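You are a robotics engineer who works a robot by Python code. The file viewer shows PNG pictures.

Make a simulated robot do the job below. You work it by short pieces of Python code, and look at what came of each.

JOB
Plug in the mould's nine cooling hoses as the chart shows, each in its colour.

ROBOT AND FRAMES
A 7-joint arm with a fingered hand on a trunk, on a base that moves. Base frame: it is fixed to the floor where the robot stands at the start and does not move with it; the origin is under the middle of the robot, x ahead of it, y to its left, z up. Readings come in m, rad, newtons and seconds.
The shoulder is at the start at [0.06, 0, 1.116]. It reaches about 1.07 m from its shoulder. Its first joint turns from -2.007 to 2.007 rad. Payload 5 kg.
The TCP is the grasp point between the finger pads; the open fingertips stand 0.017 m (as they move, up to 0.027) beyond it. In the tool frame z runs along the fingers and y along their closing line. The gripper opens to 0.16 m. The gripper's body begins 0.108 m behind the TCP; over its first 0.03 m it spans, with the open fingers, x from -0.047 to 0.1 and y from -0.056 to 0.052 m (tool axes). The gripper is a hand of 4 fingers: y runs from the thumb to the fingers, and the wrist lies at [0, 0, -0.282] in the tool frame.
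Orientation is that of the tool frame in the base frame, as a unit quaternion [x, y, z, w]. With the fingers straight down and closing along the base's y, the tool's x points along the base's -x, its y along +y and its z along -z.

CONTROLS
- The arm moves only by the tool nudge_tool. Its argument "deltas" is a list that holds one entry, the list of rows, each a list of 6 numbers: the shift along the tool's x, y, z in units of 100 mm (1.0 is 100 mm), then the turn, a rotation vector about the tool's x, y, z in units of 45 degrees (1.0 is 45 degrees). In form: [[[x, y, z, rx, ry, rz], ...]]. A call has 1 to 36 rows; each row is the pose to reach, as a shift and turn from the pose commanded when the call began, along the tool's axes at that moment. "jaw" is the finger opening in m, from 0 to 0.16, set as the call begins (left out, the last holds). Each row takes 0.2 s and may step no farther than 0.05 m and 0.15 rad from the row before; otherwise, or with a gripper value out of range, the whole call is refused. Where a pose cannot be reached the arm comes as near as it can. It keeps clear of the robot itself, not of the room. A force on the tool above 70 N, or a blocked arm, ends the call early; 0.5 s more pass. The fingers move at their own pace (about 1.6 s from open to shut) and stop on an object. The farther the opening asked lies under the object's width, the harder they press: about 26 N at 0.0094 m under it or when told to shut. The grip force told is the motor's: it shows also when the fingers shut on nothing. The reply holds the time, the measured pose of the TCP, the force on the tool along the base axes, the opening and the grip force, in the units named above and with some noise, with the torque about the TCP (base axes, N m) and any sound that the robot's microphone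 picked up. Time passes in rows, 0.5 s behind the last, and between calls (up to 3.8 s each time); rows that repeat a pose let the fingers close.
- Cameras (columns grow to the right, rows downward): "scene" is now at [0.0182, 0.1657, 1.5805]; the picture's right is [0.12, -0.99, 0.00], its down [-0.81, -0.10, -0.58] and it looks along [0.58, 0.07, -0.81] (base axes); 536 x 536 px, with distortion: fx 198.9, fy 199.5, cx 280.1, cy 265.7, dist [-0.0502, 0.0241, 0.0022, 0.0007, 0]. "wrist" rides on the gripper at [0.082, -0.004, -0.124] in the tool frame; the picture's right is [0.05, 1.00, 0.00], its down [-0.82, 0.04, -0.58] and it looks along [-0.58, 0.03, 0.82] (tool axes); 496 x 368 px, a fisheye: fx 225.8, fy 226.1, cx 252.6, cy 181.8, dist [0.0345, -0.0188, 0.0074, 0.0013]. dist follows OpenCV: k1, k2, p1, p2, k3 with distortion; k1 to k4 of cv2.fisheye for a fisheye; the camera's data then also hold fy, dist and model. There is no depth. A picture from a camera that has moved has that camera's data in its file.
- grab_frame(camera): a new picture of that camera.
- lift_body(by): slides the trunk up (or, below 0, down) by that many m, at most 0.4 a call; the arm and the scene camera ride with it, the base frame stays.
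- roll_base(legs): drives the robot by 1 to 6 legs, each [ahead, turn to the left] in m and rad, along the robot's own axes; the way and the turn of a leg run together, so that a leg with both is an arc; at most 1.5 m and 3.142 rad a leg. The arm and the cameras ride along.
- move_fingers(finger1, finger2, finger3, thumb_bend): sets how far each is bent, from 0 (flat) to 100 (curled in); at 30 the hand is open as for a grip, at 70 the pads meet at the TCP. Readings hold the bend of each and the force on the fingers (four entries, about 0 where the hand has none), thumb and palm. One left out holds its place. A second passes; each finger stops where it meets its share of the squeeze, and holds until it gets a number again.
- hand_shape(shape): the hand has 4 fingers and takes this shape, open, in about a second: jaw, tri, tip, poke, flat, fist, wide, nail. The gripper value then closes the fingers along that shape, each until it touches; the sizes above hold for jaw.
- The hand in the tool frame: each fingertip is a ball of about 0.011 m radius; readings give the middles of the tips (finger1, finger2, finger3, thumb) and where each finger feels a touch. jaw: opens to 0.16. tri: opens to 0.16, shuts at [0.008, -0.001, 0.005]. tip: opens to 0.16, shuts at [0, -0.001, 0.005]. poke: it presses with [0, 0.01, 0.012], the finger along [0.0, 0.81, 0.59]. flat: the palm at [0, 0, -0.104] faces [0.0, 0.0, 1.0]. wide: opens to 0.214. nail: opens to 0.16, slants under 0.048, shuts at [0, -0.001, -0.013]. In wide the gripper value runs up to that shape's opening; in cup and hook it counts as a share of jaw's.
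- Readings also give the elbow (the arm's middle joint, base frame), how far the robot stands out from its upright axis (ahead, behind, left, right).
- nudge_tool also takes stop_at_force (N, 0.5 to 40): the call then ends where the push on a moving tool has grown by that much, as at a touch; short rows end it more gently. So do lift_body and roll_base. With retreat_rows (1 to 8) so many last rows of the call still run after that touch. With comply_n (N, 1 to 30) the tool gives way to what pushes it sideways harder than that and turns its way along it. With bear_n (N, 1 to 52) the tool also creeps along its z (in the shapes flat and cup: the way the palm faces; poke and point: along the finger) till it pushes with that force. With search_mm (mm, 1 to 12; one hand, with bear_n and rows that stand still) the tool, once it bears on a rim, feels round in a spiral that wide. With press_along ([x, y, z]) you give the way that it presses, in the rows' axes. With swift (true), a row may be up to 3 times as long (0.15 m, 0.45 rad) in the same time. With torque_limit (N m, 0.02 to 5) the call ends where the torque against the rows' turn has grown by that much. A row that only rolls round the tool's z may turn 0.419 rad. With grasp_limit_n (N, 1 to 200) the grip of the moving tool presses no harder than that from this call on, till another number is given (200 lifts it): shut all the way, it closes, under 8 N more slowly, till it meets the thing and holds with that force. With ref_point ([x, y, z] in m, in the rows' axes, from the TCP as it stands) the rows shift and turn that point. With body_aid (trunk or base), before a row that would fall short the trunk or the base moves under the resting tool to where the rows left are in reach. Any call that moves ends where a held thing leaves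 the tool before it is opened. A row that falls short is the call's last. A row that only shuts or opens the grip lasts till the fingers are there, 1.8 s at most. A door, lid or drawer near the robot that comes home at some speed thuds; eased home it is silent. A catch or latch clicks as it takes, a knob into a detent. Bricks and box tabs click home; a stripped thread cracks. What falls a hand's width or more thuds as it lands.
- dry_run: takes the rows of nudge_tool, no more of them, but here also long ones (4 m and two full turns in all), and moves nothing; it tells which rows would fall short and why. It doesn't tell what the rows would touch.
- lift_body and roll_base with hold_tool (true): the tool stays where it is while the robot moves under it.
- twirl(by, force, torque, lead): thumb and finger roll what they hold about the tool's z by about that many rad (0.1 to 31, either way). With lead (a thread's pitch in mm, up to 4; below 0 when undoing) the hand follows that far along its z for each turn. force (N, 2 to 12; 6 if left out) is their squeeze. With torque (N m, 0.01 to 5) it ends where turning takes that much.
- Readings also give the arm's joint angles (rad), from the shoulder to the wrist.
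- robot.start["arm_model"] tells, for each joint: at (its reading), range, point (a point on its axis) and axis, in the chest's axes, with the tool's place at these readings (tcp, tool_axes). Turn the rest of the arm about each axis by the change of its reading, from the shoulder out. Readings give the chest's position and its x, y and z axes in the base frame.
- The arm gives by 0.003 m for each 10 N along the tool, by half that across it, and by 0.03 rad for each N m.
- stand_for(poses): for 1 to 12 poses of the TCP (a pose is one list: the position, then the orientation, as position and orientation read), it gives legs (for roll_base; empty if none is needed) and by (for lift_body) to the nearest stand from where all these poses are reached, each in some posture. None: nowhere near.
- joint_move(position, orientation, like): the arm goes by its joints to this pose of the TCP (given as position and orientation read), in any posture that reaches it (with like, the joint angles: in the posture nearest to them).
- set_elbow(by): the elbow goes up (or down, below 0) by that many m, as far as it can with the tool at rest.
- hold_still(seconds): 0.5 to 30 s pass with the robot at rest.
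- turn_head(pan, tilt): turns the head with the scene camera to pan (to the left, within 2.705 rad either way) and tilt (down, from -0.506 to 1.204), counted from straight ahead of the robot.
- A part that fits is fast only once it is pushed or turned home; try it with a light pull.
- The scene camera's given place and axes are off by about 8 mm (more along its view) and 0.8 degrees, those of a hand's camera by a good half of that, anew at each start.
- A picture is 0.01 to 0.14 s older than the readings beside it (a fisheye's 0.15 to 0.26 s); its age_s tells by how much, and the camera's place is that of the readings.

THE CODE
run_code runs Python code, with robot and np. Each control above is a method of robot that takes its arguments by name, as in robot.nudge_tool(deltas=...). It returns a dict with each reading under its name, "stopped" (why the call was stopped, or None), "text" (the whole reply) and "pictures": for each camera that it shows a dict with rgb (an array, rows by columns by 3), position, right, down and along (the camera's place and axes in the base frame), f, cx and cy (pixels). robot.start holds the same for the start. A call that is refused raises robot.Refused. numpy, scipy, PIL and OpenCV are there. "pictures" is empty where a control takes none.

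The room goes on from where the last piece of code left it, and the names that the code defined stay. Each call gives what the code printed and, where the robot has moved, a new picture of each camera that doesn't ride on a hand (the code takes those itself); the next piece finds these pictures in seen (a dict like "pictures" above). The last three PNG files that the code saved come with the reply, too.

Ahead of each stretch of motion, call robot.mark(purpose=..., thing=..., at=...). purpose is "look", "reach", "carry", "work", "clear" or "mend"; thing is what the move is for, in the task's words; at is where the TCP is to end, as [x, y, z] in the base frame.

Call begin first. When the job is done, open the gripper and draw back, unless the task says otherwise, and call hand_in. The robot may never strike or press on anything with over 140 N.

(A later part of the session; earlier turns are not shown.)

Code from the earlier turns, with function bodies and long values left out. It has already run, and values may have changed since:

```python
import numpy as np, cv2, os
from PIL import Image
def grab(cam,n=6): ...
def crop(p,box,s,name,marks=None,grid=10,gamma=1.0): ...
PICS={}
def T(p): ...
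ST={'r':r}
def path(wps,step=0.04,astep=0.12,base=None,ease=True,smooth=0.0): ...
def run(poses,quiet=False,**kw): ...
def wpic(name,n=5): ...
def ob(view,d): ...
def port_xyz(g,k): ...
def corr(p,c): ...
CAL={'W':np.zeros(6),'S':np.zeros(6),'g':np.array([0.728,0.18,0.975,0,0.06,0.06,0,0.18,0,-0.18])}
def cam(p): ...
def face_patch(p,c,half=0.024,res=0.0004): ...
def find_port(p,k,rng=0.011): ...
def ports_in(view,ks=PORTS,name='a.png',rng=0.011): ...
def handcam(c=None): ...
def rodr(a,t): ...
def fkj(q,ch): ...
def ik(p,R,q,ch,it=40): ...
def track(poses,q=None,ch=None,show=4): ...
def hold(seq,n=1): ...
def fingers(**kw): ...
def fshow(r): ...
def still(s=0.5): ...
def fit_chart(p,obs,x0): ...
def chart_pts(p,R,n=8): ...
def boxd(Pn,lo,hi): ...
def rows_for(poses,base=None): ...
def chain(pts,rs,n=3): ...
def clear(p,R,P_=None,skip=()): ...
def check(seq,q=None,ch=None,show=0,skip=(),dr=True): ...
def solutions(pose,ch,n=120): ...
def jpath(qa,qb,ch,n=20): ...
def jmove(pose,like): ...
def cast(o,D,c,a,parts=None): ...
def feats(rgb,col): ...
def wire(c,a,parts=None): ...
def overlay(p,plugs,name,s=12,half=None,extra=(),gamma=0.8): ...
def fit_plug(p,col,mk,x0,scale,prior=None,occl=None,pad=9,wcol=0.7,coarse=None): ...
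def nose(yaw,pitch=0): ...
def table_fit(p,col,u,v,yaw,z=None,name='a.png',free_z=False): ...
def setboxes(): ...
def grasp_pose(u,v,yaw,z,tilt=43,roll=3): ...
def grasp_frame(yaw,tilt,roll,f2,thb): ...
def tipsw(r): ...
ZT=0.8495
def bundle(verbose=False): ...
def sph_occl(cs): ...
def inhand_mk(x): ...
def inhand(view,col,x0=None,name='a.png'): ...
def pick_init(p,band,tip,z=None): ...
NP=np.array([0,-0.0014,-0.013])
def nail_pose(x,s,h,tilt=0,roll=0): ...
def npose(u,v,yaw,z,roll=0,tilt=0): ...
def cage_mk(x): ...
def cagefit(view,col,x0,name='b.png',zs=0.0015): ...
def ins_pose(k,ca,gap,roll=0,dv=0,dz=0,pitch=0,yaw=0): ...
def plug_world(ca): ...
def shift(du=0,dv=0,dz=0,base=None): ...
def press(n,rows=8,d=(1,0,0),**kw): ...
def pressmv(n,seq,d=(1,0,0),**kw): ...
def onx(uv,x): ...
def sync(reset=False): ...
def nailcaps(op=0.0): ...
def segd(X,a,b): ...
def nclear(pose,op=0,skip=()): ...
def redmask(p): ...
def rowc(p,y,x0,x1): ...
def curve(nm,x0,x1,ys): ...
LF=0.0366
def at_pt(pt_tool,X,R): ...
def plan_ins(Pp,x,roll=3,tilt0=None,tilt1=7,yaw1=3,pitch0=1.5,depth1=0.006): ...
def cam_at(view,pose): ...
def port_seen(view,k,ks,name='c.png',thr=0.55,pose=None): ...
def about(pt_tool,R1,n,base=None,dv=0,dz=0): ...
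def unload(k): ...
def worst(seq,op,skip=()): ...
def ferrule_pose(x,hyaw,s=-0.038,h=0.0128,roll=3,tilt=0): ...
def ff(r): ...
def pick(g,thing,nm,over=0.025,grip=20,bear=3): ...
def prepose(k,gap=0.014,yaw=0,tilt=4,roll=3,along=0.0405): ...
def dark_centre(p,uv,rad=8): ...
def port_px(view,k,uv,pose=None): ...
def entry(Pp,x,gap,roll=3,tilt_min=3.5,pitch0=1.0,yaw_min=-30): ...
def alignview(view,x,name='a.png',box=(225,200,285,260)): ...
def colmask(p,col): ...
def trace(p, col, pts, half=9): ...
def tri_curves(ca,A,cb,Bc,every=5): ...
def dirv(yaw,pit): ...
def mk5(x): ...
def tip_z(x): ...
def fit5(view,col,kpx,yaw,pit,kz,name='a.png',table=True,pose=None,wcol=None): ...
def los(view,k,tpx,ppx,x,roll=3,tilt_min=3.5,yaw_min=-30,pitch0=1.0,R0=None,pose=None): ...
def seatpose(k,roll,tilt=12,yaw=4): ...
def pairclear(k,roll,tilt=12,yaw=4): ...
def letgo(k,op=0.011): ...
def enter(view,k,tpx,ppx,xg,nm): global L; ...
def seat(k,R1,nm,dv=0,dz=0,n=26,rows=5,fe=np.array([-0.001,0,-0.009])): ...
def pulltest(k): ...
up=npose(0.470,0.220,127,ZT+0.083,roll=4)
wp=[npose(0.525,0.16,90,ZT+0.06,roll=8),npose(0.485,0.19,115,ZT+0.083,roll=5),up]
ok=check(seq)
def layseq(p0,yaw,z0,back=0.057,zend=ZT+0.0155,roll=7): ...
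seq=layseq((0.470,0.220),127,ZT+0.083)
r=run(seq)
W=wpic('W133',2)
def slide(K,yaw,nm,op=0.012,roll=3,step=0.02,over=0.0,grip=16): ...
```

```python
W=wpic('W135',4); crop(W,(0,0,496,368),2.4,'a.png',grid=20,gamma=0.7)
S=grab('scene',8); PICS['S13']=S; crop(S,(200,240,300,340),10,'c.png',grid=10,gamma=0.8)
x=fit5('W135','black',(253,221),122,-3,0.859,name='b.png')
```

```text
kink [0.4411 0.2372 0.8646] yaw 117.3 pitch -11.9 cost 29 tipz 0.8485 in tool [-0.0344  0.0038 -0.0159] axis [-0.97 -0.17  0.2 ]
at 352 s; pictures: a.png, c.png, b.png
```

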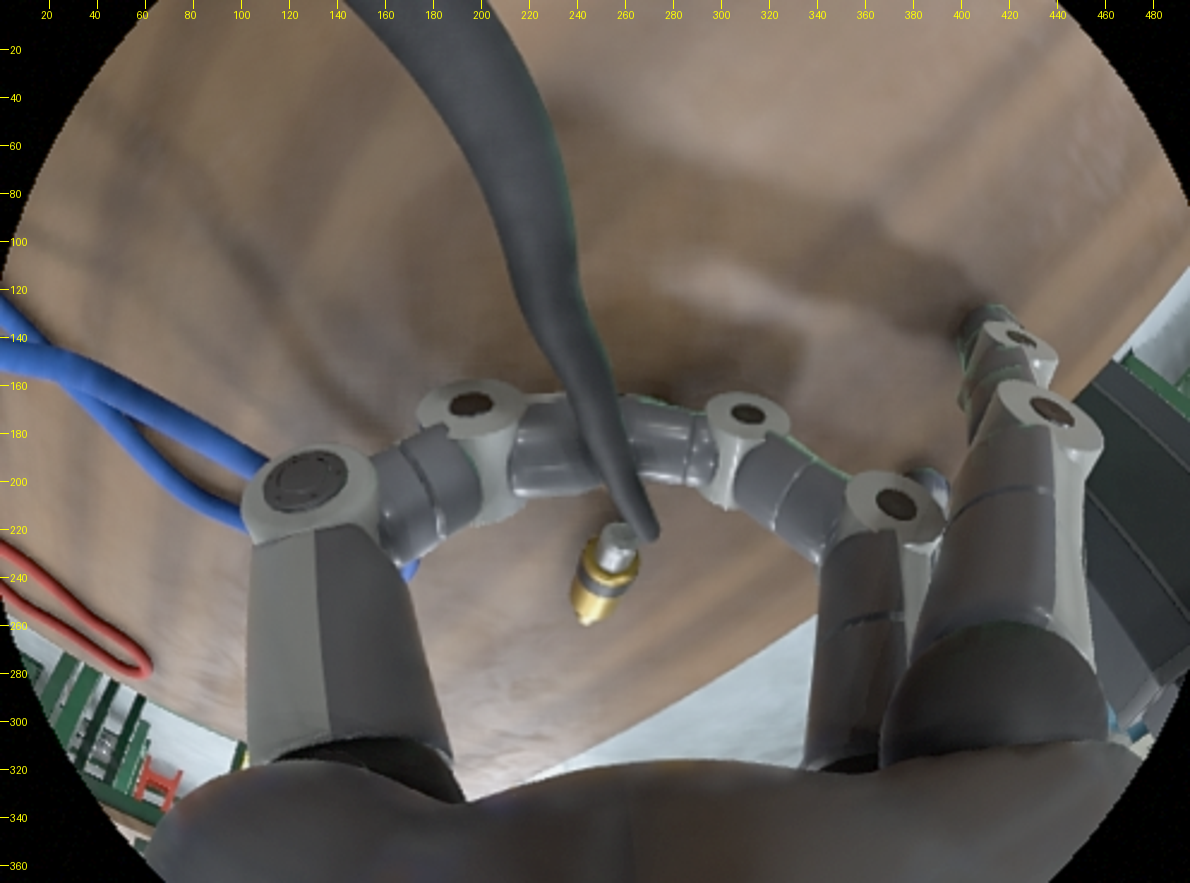

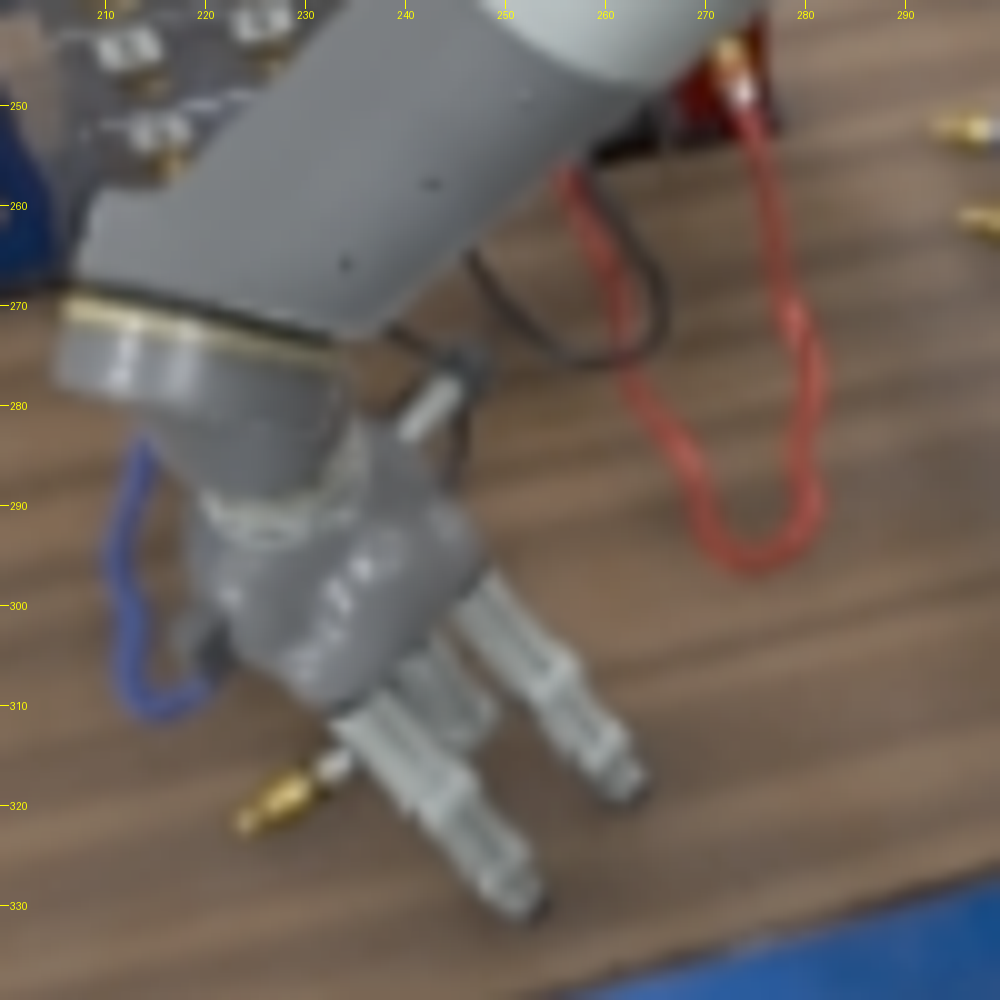

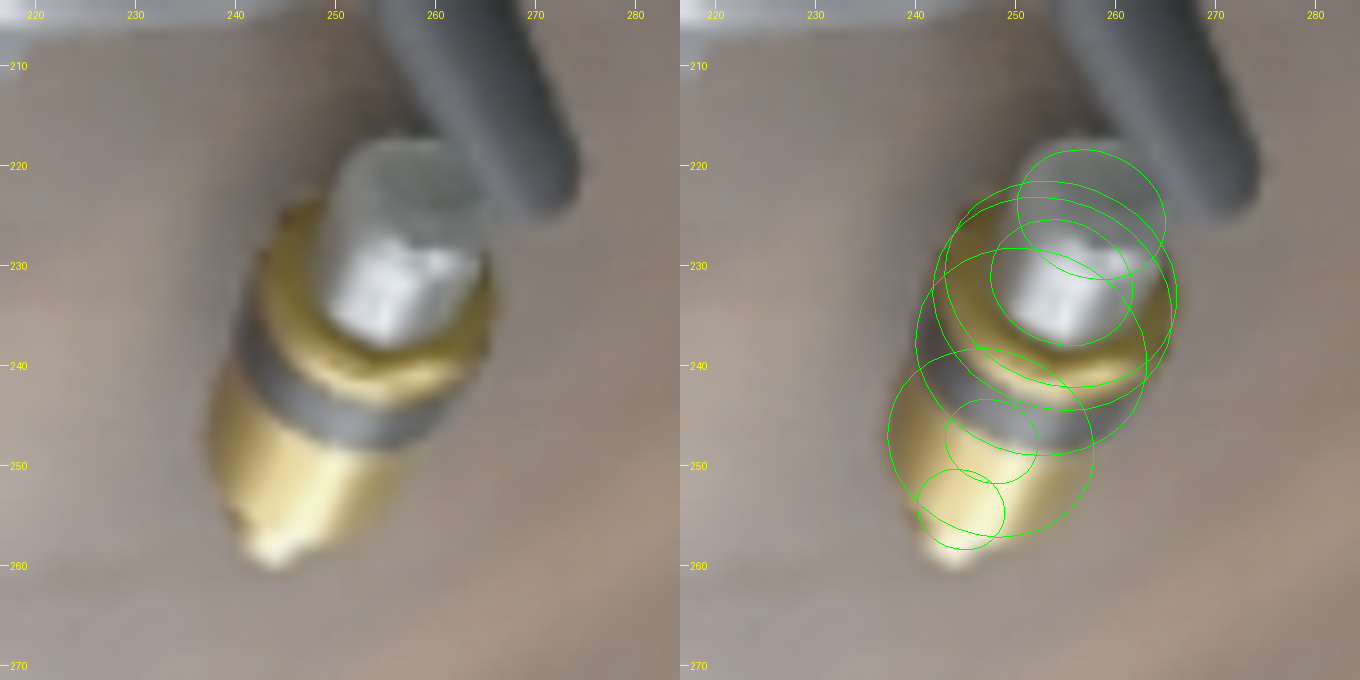

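```python
g=npose(0.456,0.2235,133,ZT+0.015,roll=3)
robot.mark(purpose='mend',thing='ferrule of the free black plug',at=[float(x) for x in npose(0.441,0.237,133,ZT+0.0125)[0]])
r=run([shift(0,0,0.001),shift(0,0,0.002)]+path([g],base=shift(0,0,0.002),step=0.01),jaw=0.028); ff(r)
```

```text
t 353.5 uvz [0.4558 0.22   0.851 ] F(uvz) [ 0.   0.  -0.3] Tq [ 0.01  0.01 -0.03] gap 0.0303 grip 0.1 stop None
   q [-0.325, 0.906, 0.759, 1.995, -1.199, 0.848, -2.793] elbow [ 0.378 -0.022  1.426] chest z 1.2073
   >> joints allow a turn about the tool's z of: [6.283, -0.175]
   >> stops so far: 1, the hardest at 97 N
   [ 0.   0.  -0.3] ['finger forces: [0.1, 0.0, 0.1, 0.0, 0.0, 0.1]'] [] []
at 354 s; pictures: scene
```

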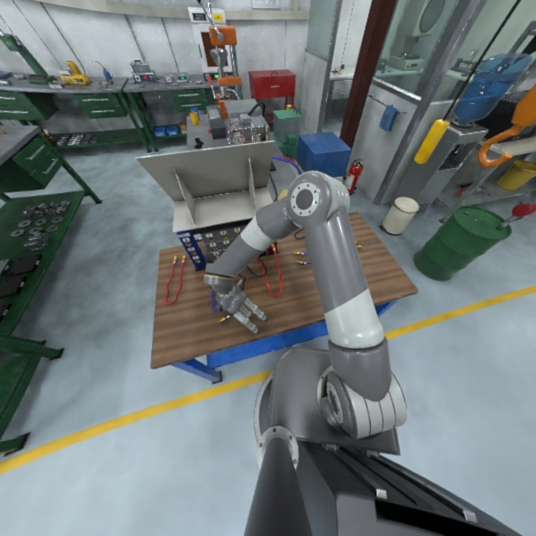

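```python
W=wpic('W136',4); crop(W,(100,0,400,300),3.5,'a.png',grid=20,gamma=0.7)
```

```text
at 354 s; pictures: a.png
```

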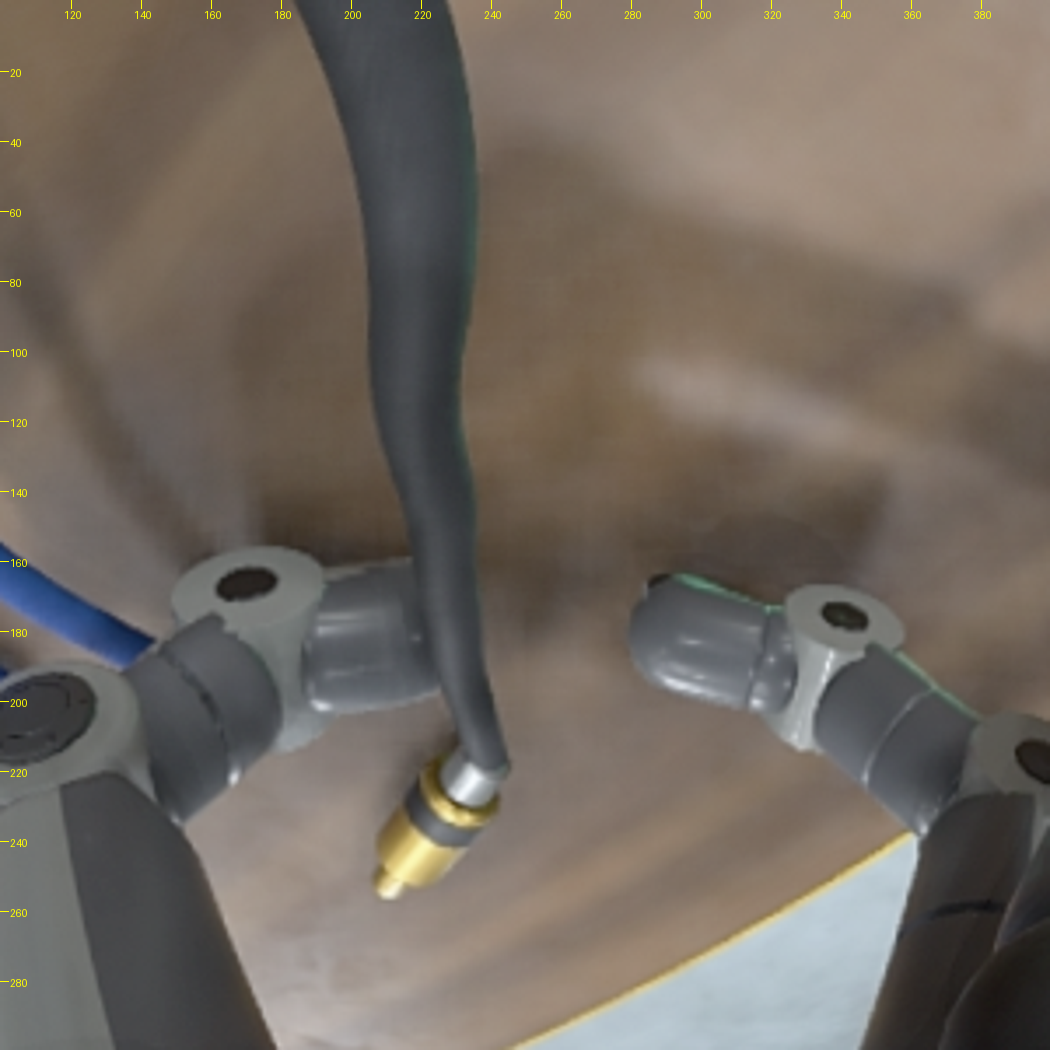

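```python
x=fit5('W136','black',(238,217),111,-3,0.859,name='b.png')
yaw=128; h=np.array([np.cos(np.radians(yaw)),np.sin(np.radians(yaw))]); rgt=np.array([h[1],-h[0]])
q=x[:2]-0.024*h+0.008*rgt
g=npose(q[0],q[1],yaw,ZT+0.015,roll=2); print(T(g[0]),T(ST['cmd'][0]))
r=run(path([g],step=0.008),jaw=0.036); ff(r)
W=wpic('W137',2); crop(W,(100,0,400,300),3.5,'a.png',grid=20,gamma=0.7)
```

```text
kink [0.4412 0.2515 0.8599] yaw 105.5 pitch -3.0 cost 27 tipz 0.8493 in tool [-0.033  -0.0104 -0.0094] axis [-0.89 -0.46  0.03]
[0.4609 0.2364 0.8516] [0.4545 0.2221 0.8516]
t 355.3 uvz [0.4621 0.2349 0.8508] F(uvz) [ 0.2 -0.2  0.4] Tq [ 0.01 -0.04 -0.03] gap 0.0358 grip 0.0 stop None
   q [-0.347, 0.913, 0.756, 1.967, -1.187, 0.84, -2.71] elbow [ 0.379 -0.015  1.42 ] chest z 1.2073
   >> joints allow a turn about the tool's z of: [6.283, -0.349]
   >> stops so far: 1, the hardest at 97 N
   [ 0.2371 -0.2093  0.4   ] ['finger forces: [0.0, 0.0, 0.0, 0.0, 0.0, 0.0]'] [] []
at 355 s; pictures: scene, b.png, a.png
```

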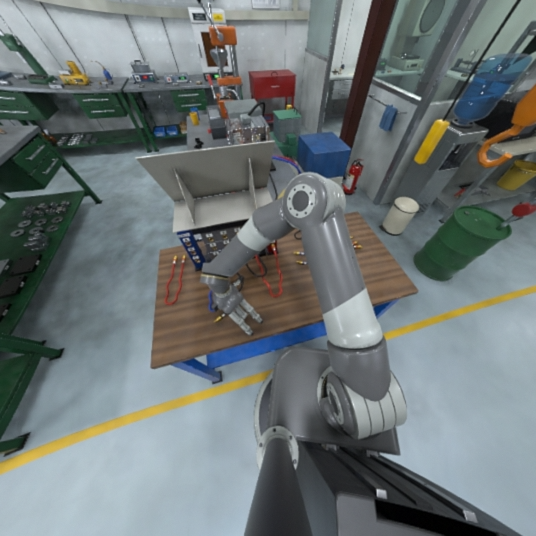

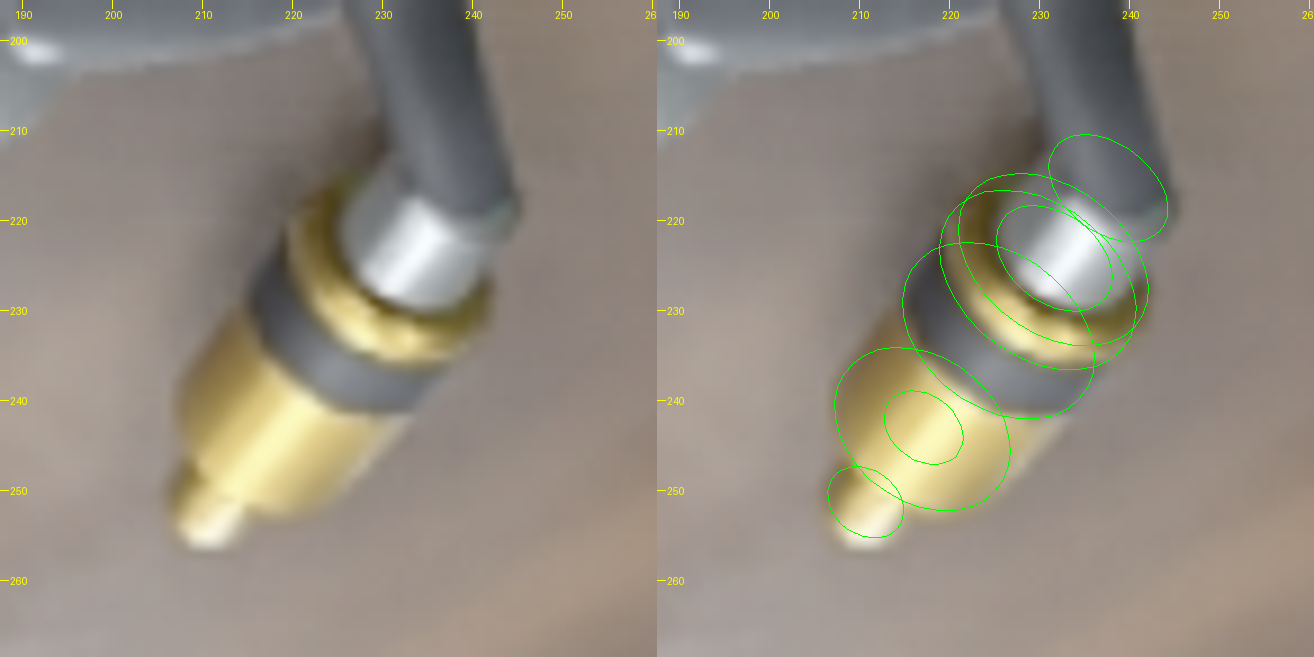

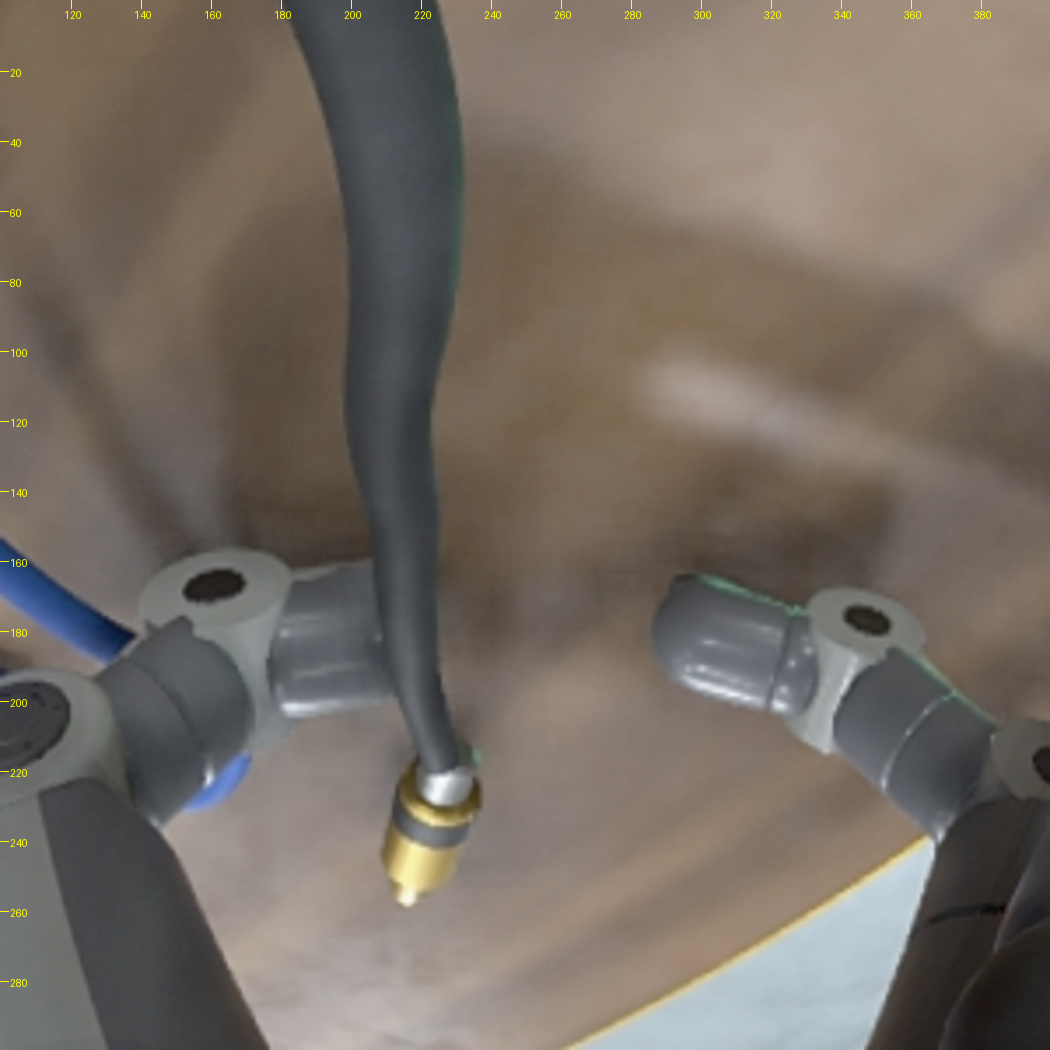

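```python
H10=T(port_xyz(CAL['g'],'10'))-np.array([LF,0,0])
def onchord(Hh,d,ang): return Hh[:2]+d*np.array([np.cos(np.radians(ang)),np.sin(np.radians(ang))])
q1=onchord(H10,0.24,165); q2=onchord(H10,0.25,145); q3=onchord(H10,0.262,126)
wp=[npose(0.462,0.237,130,ZT+0.04,roll=4),npose(*q1,135,ZT+0.075,roll=4),npose(*q2,135,ZT+0.08,roll=4),npose(*q3,126,ZT+0.078,roll=4)]
seq=[shift(0,0,0.002),shift(0,0,0.004),shift(0,0,0.008)]+hold(path(wp,base=shift(0,0,0.008),step=0.025,smooth=2),1)
ok=check(seq)
robot.mark(purpose='mend',thing='free end of the black hose, to lay it in line with the port',at=[float(x) for x in wp[-1][0]])
if ok:
    r=run(seq,jaw=0.0,grasp_limit_n=6); ff(r)
    W=wpic('W138',2); crop(W,(0,0,496,368),2.4,'a.png',grid=20,gamma=0.7)
```

```text
rows 15 ik err 0.000 limit margin 0.02 max dq 0.11 min clear (-0.0128, 'table', 'th') row 0 end (0.0474, 'table', 'th') q [-0.67  1.12  0.83  1.28 -1.19  1.36 -2.98] elbow [0.39 0.1  1.35]
  dry: every row is in reach
t 358.7 uvz [0.5418 0.4144 0.9147] F(uvz) [ 0.  -0.7 -0.2] Tq [0.01 0.01 0.  ] gap 0.0 grip 2.8 stop None
   q [-0.705, 1.093, 0.756, 1.276, -1.103, 1.332, -3.011] elbow [0.387 0.108 1.361] chest z 1.2072
   >> joints allow a turn about the tool's z of: [6.283, 0.0]
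   >> stops so far: 1, the hardest at 97 N
   [ 0.0417 -0.6695 -0.2   ] ['finger forces: [0.0, 0.0, 0.0, 0.0, 0.0, 0.1]'] [] []
at 359 s; pictures: scene, a.png
```

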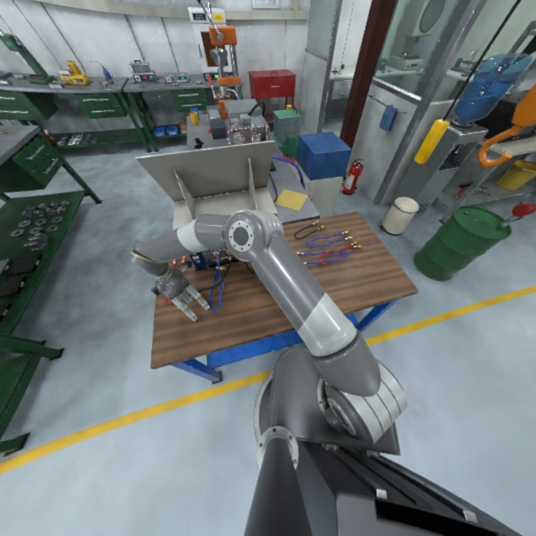

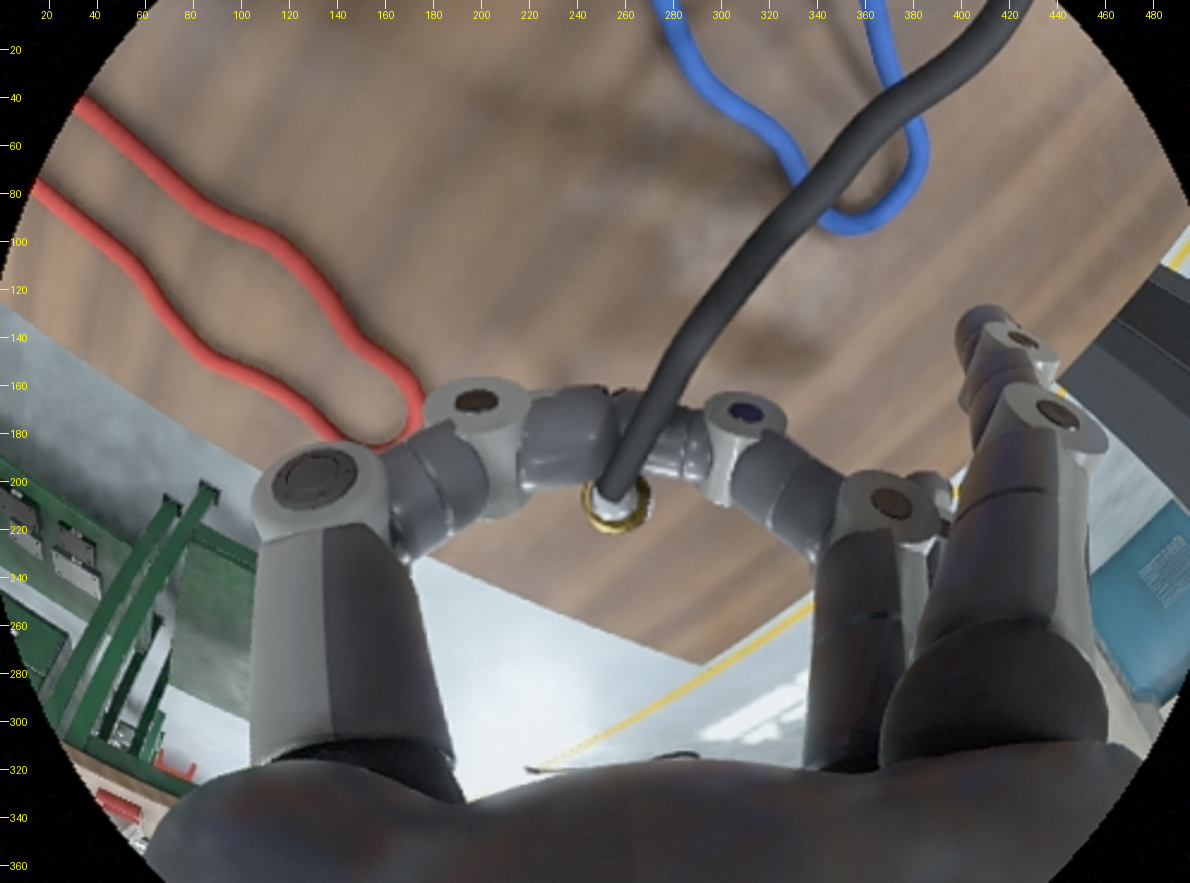

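```python
p0=T(ST['cmd'][0]+ST['cmd'][1]@NP); seq=[]
h=np.array([np.cos(np.radians(120)),np.sin(np.radians(120))])
for b,z_,y_ in [(0,0.066,124),(0.001,0.052,122),(0.004,0.040,120),(0.010,0.030,118),(0.017,0.022,117),(0.023,0.017,116),(0.026,0.0155,116)]:
    q=p0[:2]-h*b; seq.append(npose(q[0],q[1],y_,ZT+z_,roll=5))
r=run(seq); ff(r)
W=wpic('W139',2); crop(W,(100,0,400,300),3.5,'a.png',grid=20,gamma=0.7)
x=fit5('W139','black',(256,205),120,-15,0.866,name='b.png')
```

```text
t 360.6 uvz [0.5547 0.3907 0.8522] F(uvz) [ 0.   0.3 -0.5] Tq [ 0.03  0.03 -0.02] gap 0.0 grip 3.5 stop None
   q [-0.681, 1.189, 0.724, 1.26, -1.112, 1.251, -2.847] elbow [0.404 0.104 1.326] chest z 1.2083
   >> joints allow a turn about the tool's z of: [6.283, -0.175]
   >> stops so far: 1, the hardest at 97 N
   [ 0.0252  0.3152 -0.5   ] ['finger forces: [0.1, 0.1, 0.0, 0.1, 0.0, 0.0]'] [] []
kink [0.5496 0.3974 0.8741] yaw 119.5 pitch -26.9 cost 59 tipz 0.8476 in tool [-0.0082  0.0035 -0.0217] axis [-0.89  0.01  0.45]
at 361 s; pictures: scene, a.png, b.png
```

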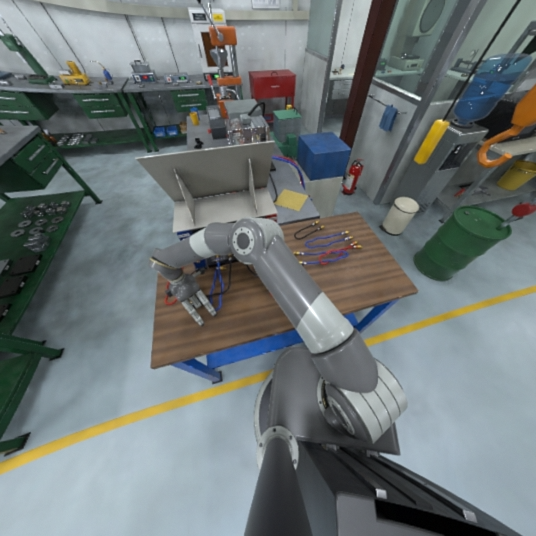

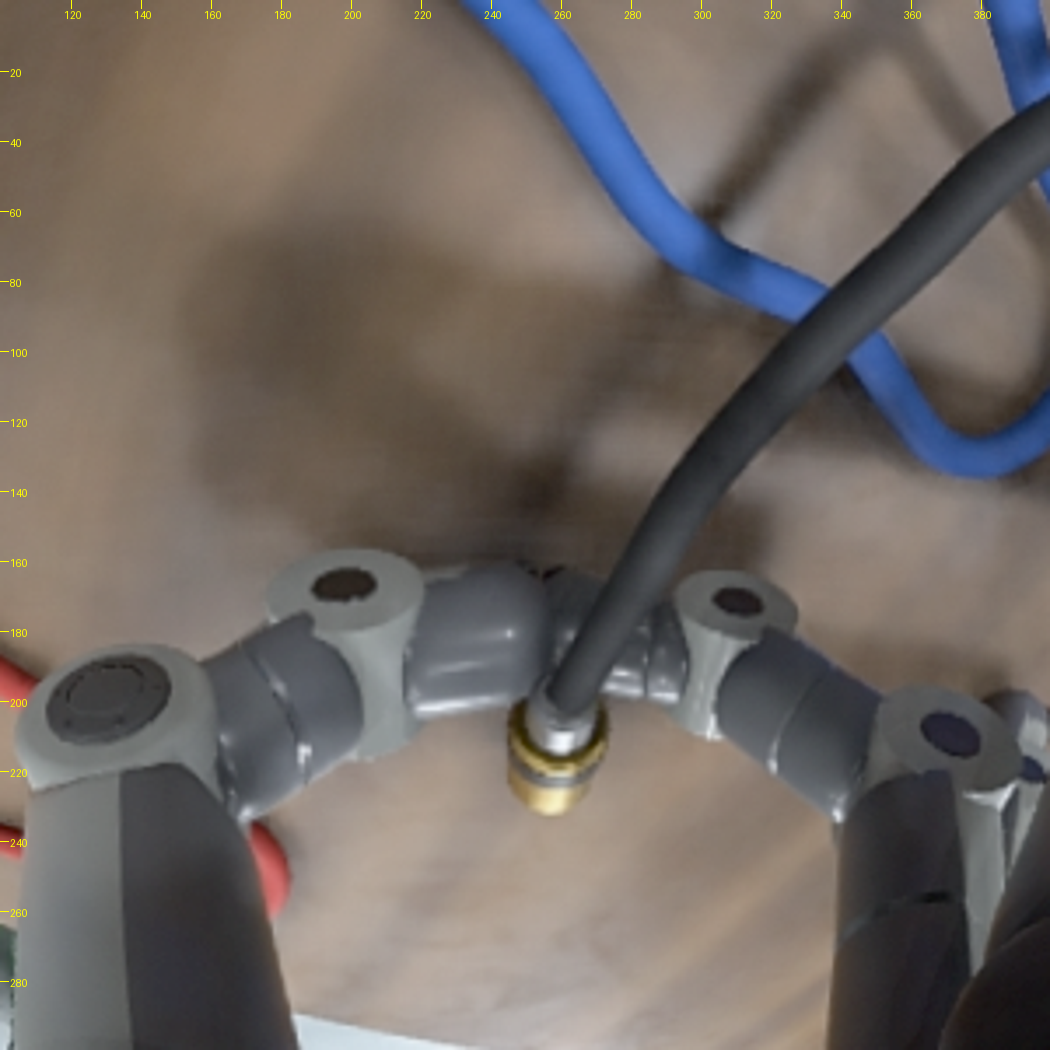

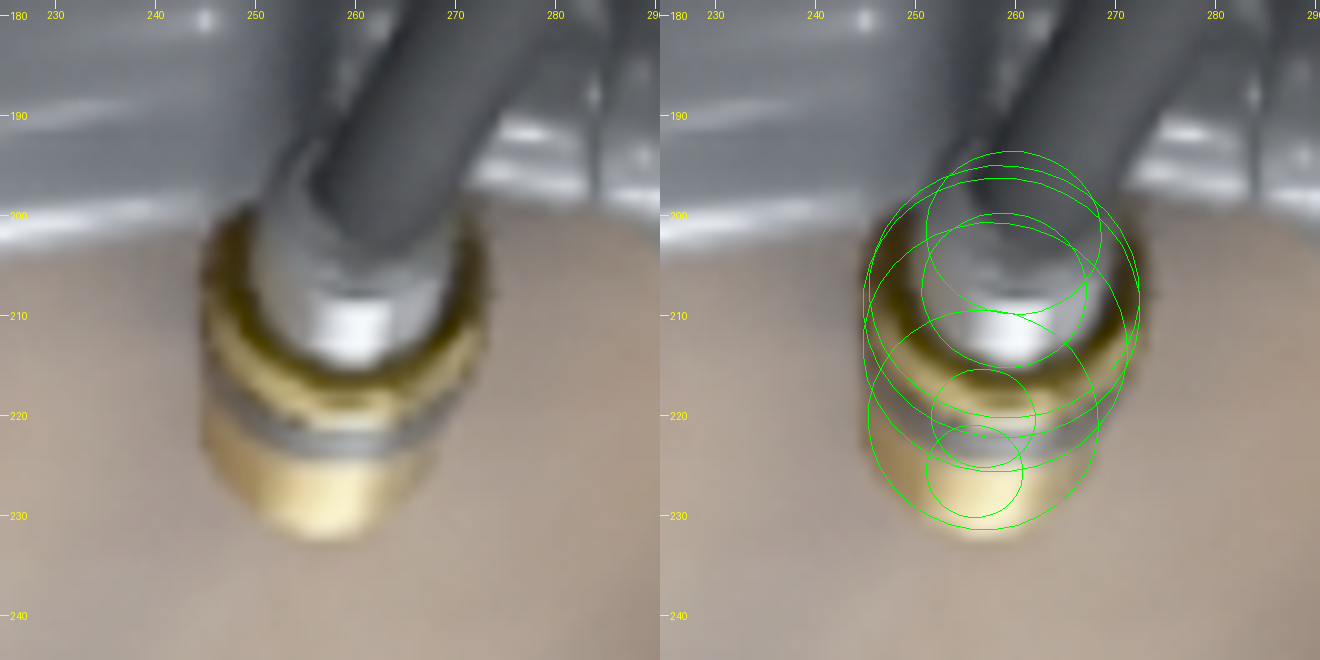

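```python
Kx=x[:3]
g=npose(Kx[0]+0.0012,Kx[1]-0.0075,104,ZT+0.0135,roll=3)
r=run([ST['cmd']]+path([g],step=0.008,astep=0.08),jaw=0.015); ff(r)
W=wpic('W140',2); crop(W,(170,110,340,270),6,'a.png',grid=10,gamma=0.7)
```

```text
t 362.7 uvz [0.5482 0.3886 0.8497] F(uvz) [-0.1 -0.1  0.7] Tq [0.03 0.02 0.01] gap 0.0154 grip 0.1 stop None
   q [-0.661, 1.154, 0.712, 1.339, -1.084, 1.157, -2.58] elbow [0.403 0.093 1.339] chest z 1.2083
   >> joints allow a turn about the tool's z of: [6.283, -0.349]
   >> stops so far: 1, the hardest at 97 N
   [-0.1311 -0.053   0.7   ] ['finger forces: [0.0, 0.0, 0.0, 0.1, 0.2, 0.0]'] [] []
at 363 s; pictures: scene, a.png
```

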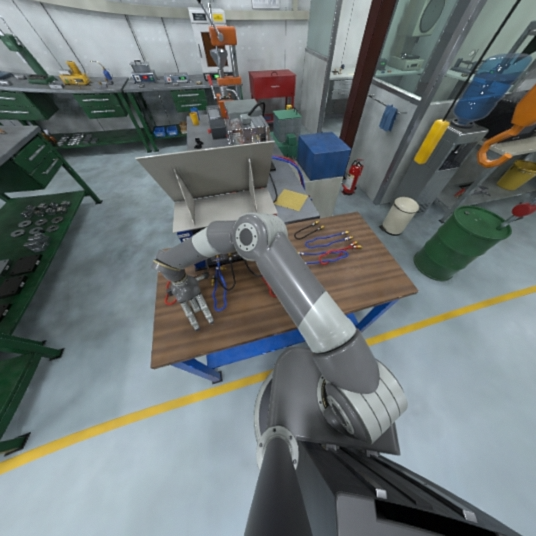

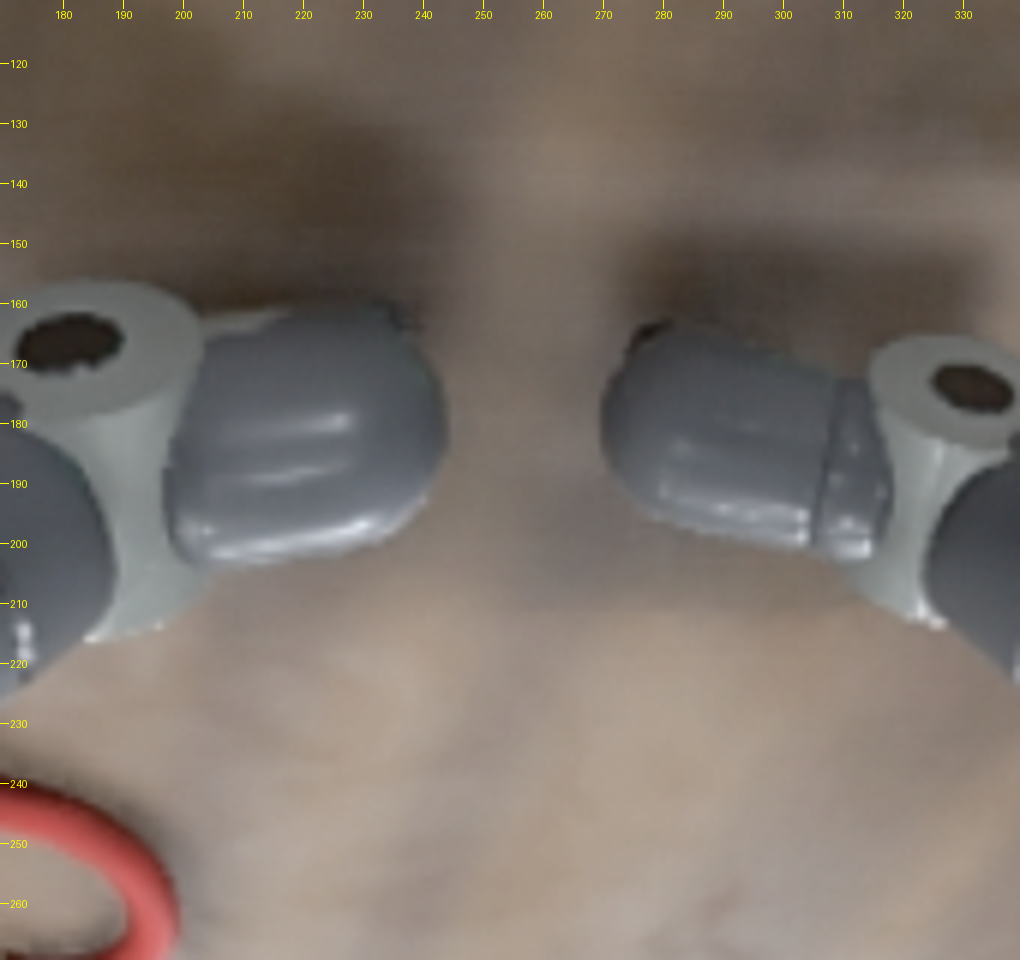

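```python
W=wpic('W141',4); crop(W,(0,0,496,368),2.4,'a.png',grid=20,gamma=0.7)
S=grab('scene',8); PICS['S14']=S; crop(S,(180,240,280,330),11,'c.png',grid=10,gamma=0.8)
```

```text
at 363 s; pictures: a.png, c.png
```

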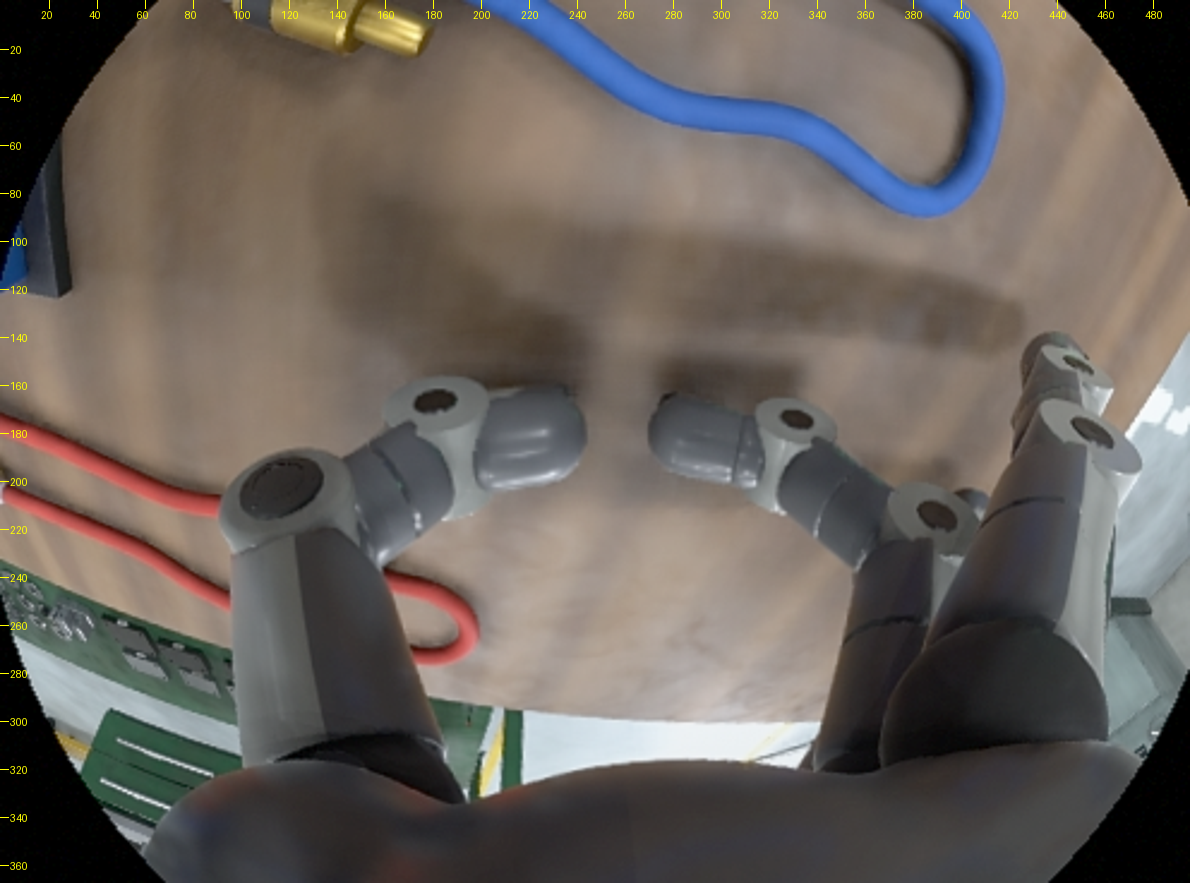

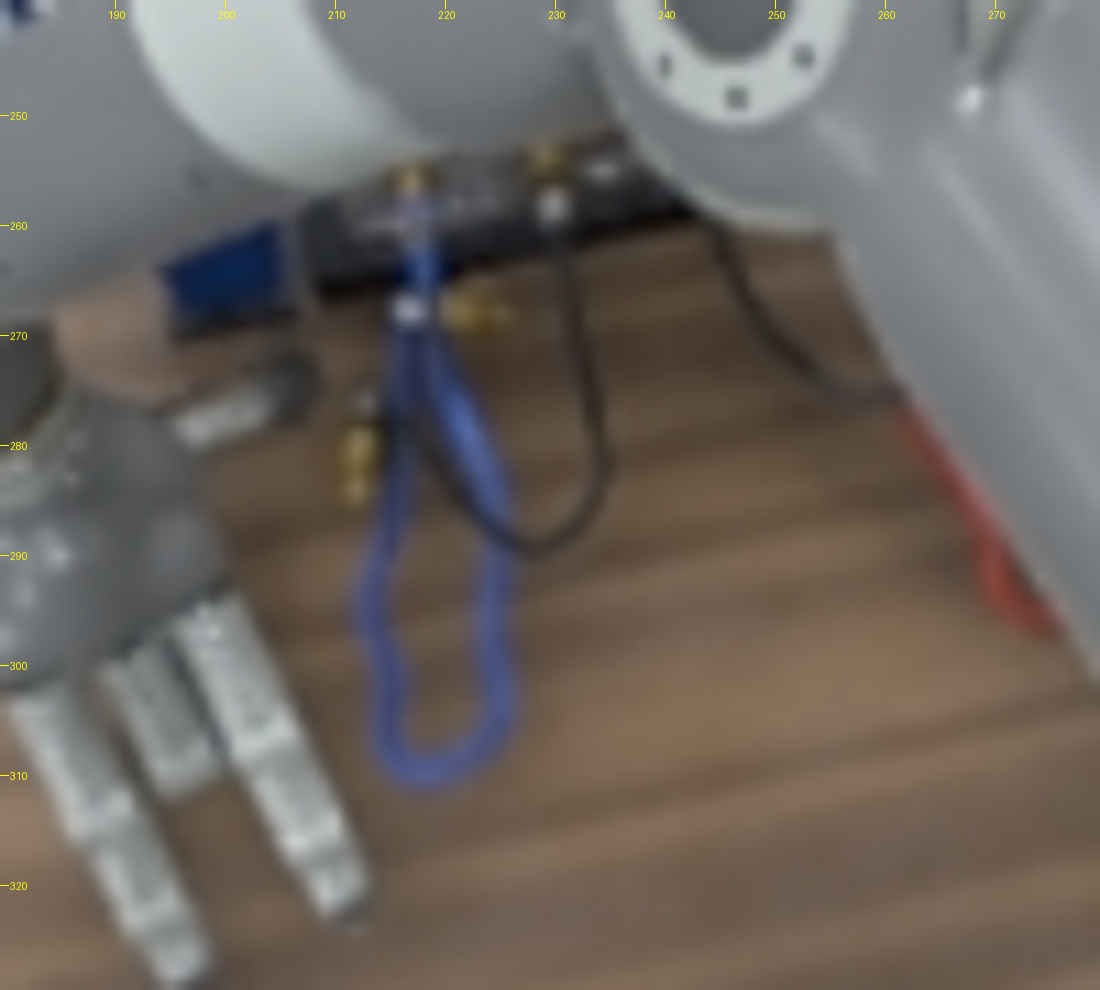

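```python
hov=npose(0.625,0.305,45,ZT+0.085,roll=3)
seq=path([shift(0,0,0.04),hov],step=0.03,astep=0.14,smooth=2); ok=check(seq); print(worst(seq[2:],1))
robot.mark(purpose='mend',thing='free end of the black hose',at=[float(x) for x in npose(0.625,0.30,40,ZT+0.015)[0]])
if ok:
    r=run(hold(seq,1),jaw=0.018); ff(r); sync(True)
    W=wpic('W142',4); crop(W,(100,0,400,260),4,'a.png',grid=20,gamma=0.7)
    S=grab('scene',4); PICS['S15']=S
```

```text
rows 10 ik err 0.000 limit margin 0.42 max dq 0.10 min clear (-0.0035, 'table', 'th') row 0 end (0.041, 'top', 'body') q [-0.53  1.    0.63  1.34 -0.89  1.17 -1.84] elbow [0.39 0.04 1.39]
  dry: every row is in reach
('hose9', (0.0063, 'th1'), 7)
t 365.3 uvz [0.6243 0.3058 0.921 ] F(uvz) [ 0.1 -0.4 -1. ] Tq [ 0.    0.01 -0.01] gap 0.0166 grip 0.0 stop None
   q [-0.525, 1.004, 0.632, 1.337, -0.888, 1.171, -1.838] elbow [0.393 0.042 1.387] chest z 1.2059
   >> joints allow a turn about the tool's z of: [6.283, -1.222]
   >> stops so far: 1, the hardest at 97 N
   [ 0.0669 -0.3543 -1.    ] ['finger forces: [0.1, 0.0, 0.0, 0.1, 0.0, 0.1]'] [] []
at 365 s; pictures: scene, a.png
```

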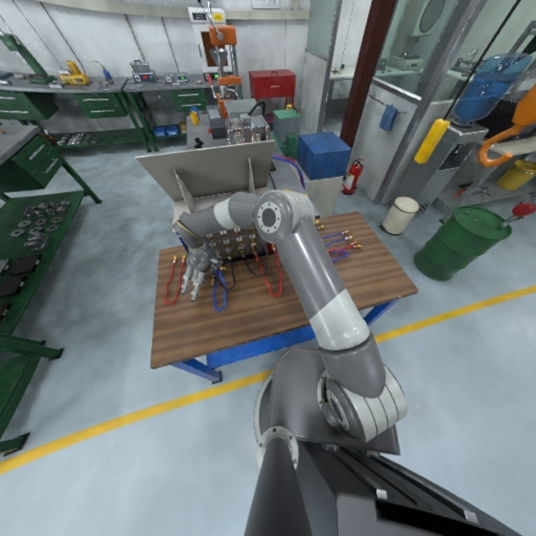

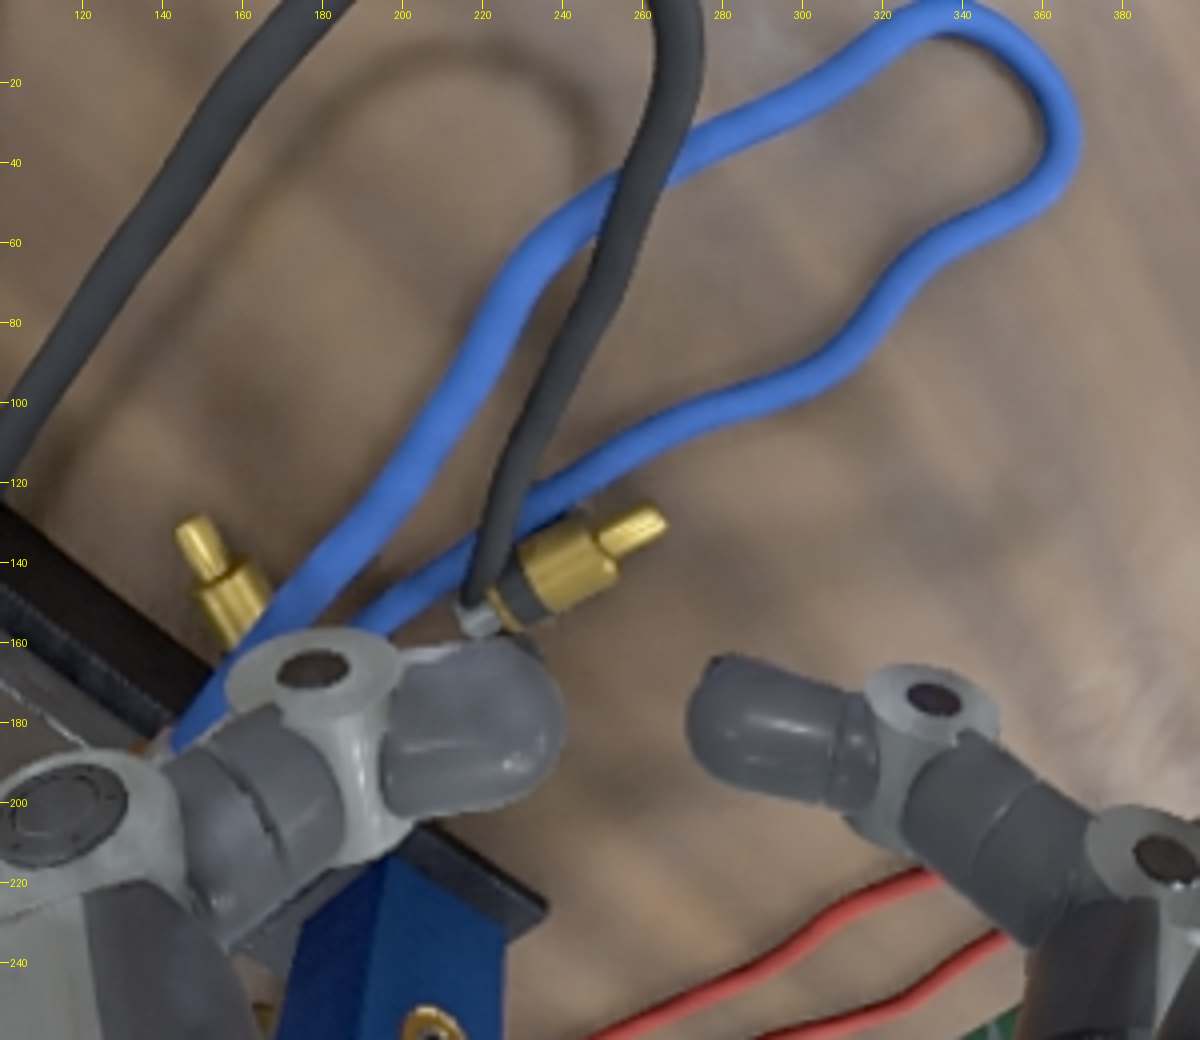

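```python
c=cam_at('W142',ST['cmd']); sc=cam(PICS['S14'])
x=fit5('W142','black',(217,153),170,-3,0.859,name='b.png')
crop(PICS['S14'],(206,268,242,296),30,'a.png',grid=2,gamma=0.8)
A=np.array([(219,146),(222,133),(227,118),(234,101),(243,84),(251,67),(257,50),(265,30),(268.5,10)])
Bs=np.array([(213.5,276),(216,278.3),(218.5,281.5),(221,284.8),(223.5,287.5),(226,289),(228.5,289.5),(231,288.5),(233.3,286),(234.3,282)])
from scipy.interpolate import splprep,splev
tck,_=splprep(Bs.T,s=0.3); Bc=np.array(splev(np.linspace(0,1,300),tck)).T
for a,X in tri_curves(c,A,sc,Bc,1): print(a,X)
im=PICS['W142']['rgb'].astype(float)
for yy in (135,112,90,70,20):
    xs=np.arange(205,285); row=im[yy,205:285]; m=(np.abs(row[:,0]-row[:,2])<14)&(row.sum(1)<260)
    if m.any():
        w_=m.sum(); q=np.array([xs[m].mean(),yy]); print(yy,w_,q)
```

```text
kink [0.6618 0.3006 0.8571] yaw 167.3 pitch 1.9 cost 39 tipz 0.8496 in tool [-0.0228 -0.0336  0.0622] axis [0.53 0.85 0.01]
[219. 146.] [0.6534 0.2955 0.8592]
[222. 133.] [0.6435 0.2895 0.855 ]
[227. 118.] [0.6315 0.2837 0.8499]
[234. 101.] [0.6164 0.2773 0.8469]
[243.  84.] [0.5992 0.2704 0.8542]
[251.  67.] [0.5842 0.2634 0.8621]
[257.  50.] [0.5718 0.2558 0.8697]
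[265.  30.] [0.5588 0.2479 0.8836]
[268.5  10. ] [0.5495 0.239  0.8937]
135 13 [223.3077 135.    ]
112 18 [236.3333 112.    ]
90 17 [235.1765  90.    ]
70 16 [246.5  70. ]
20 13 [269.  20.]
at 365 s; pictures: b.png, a.png
```

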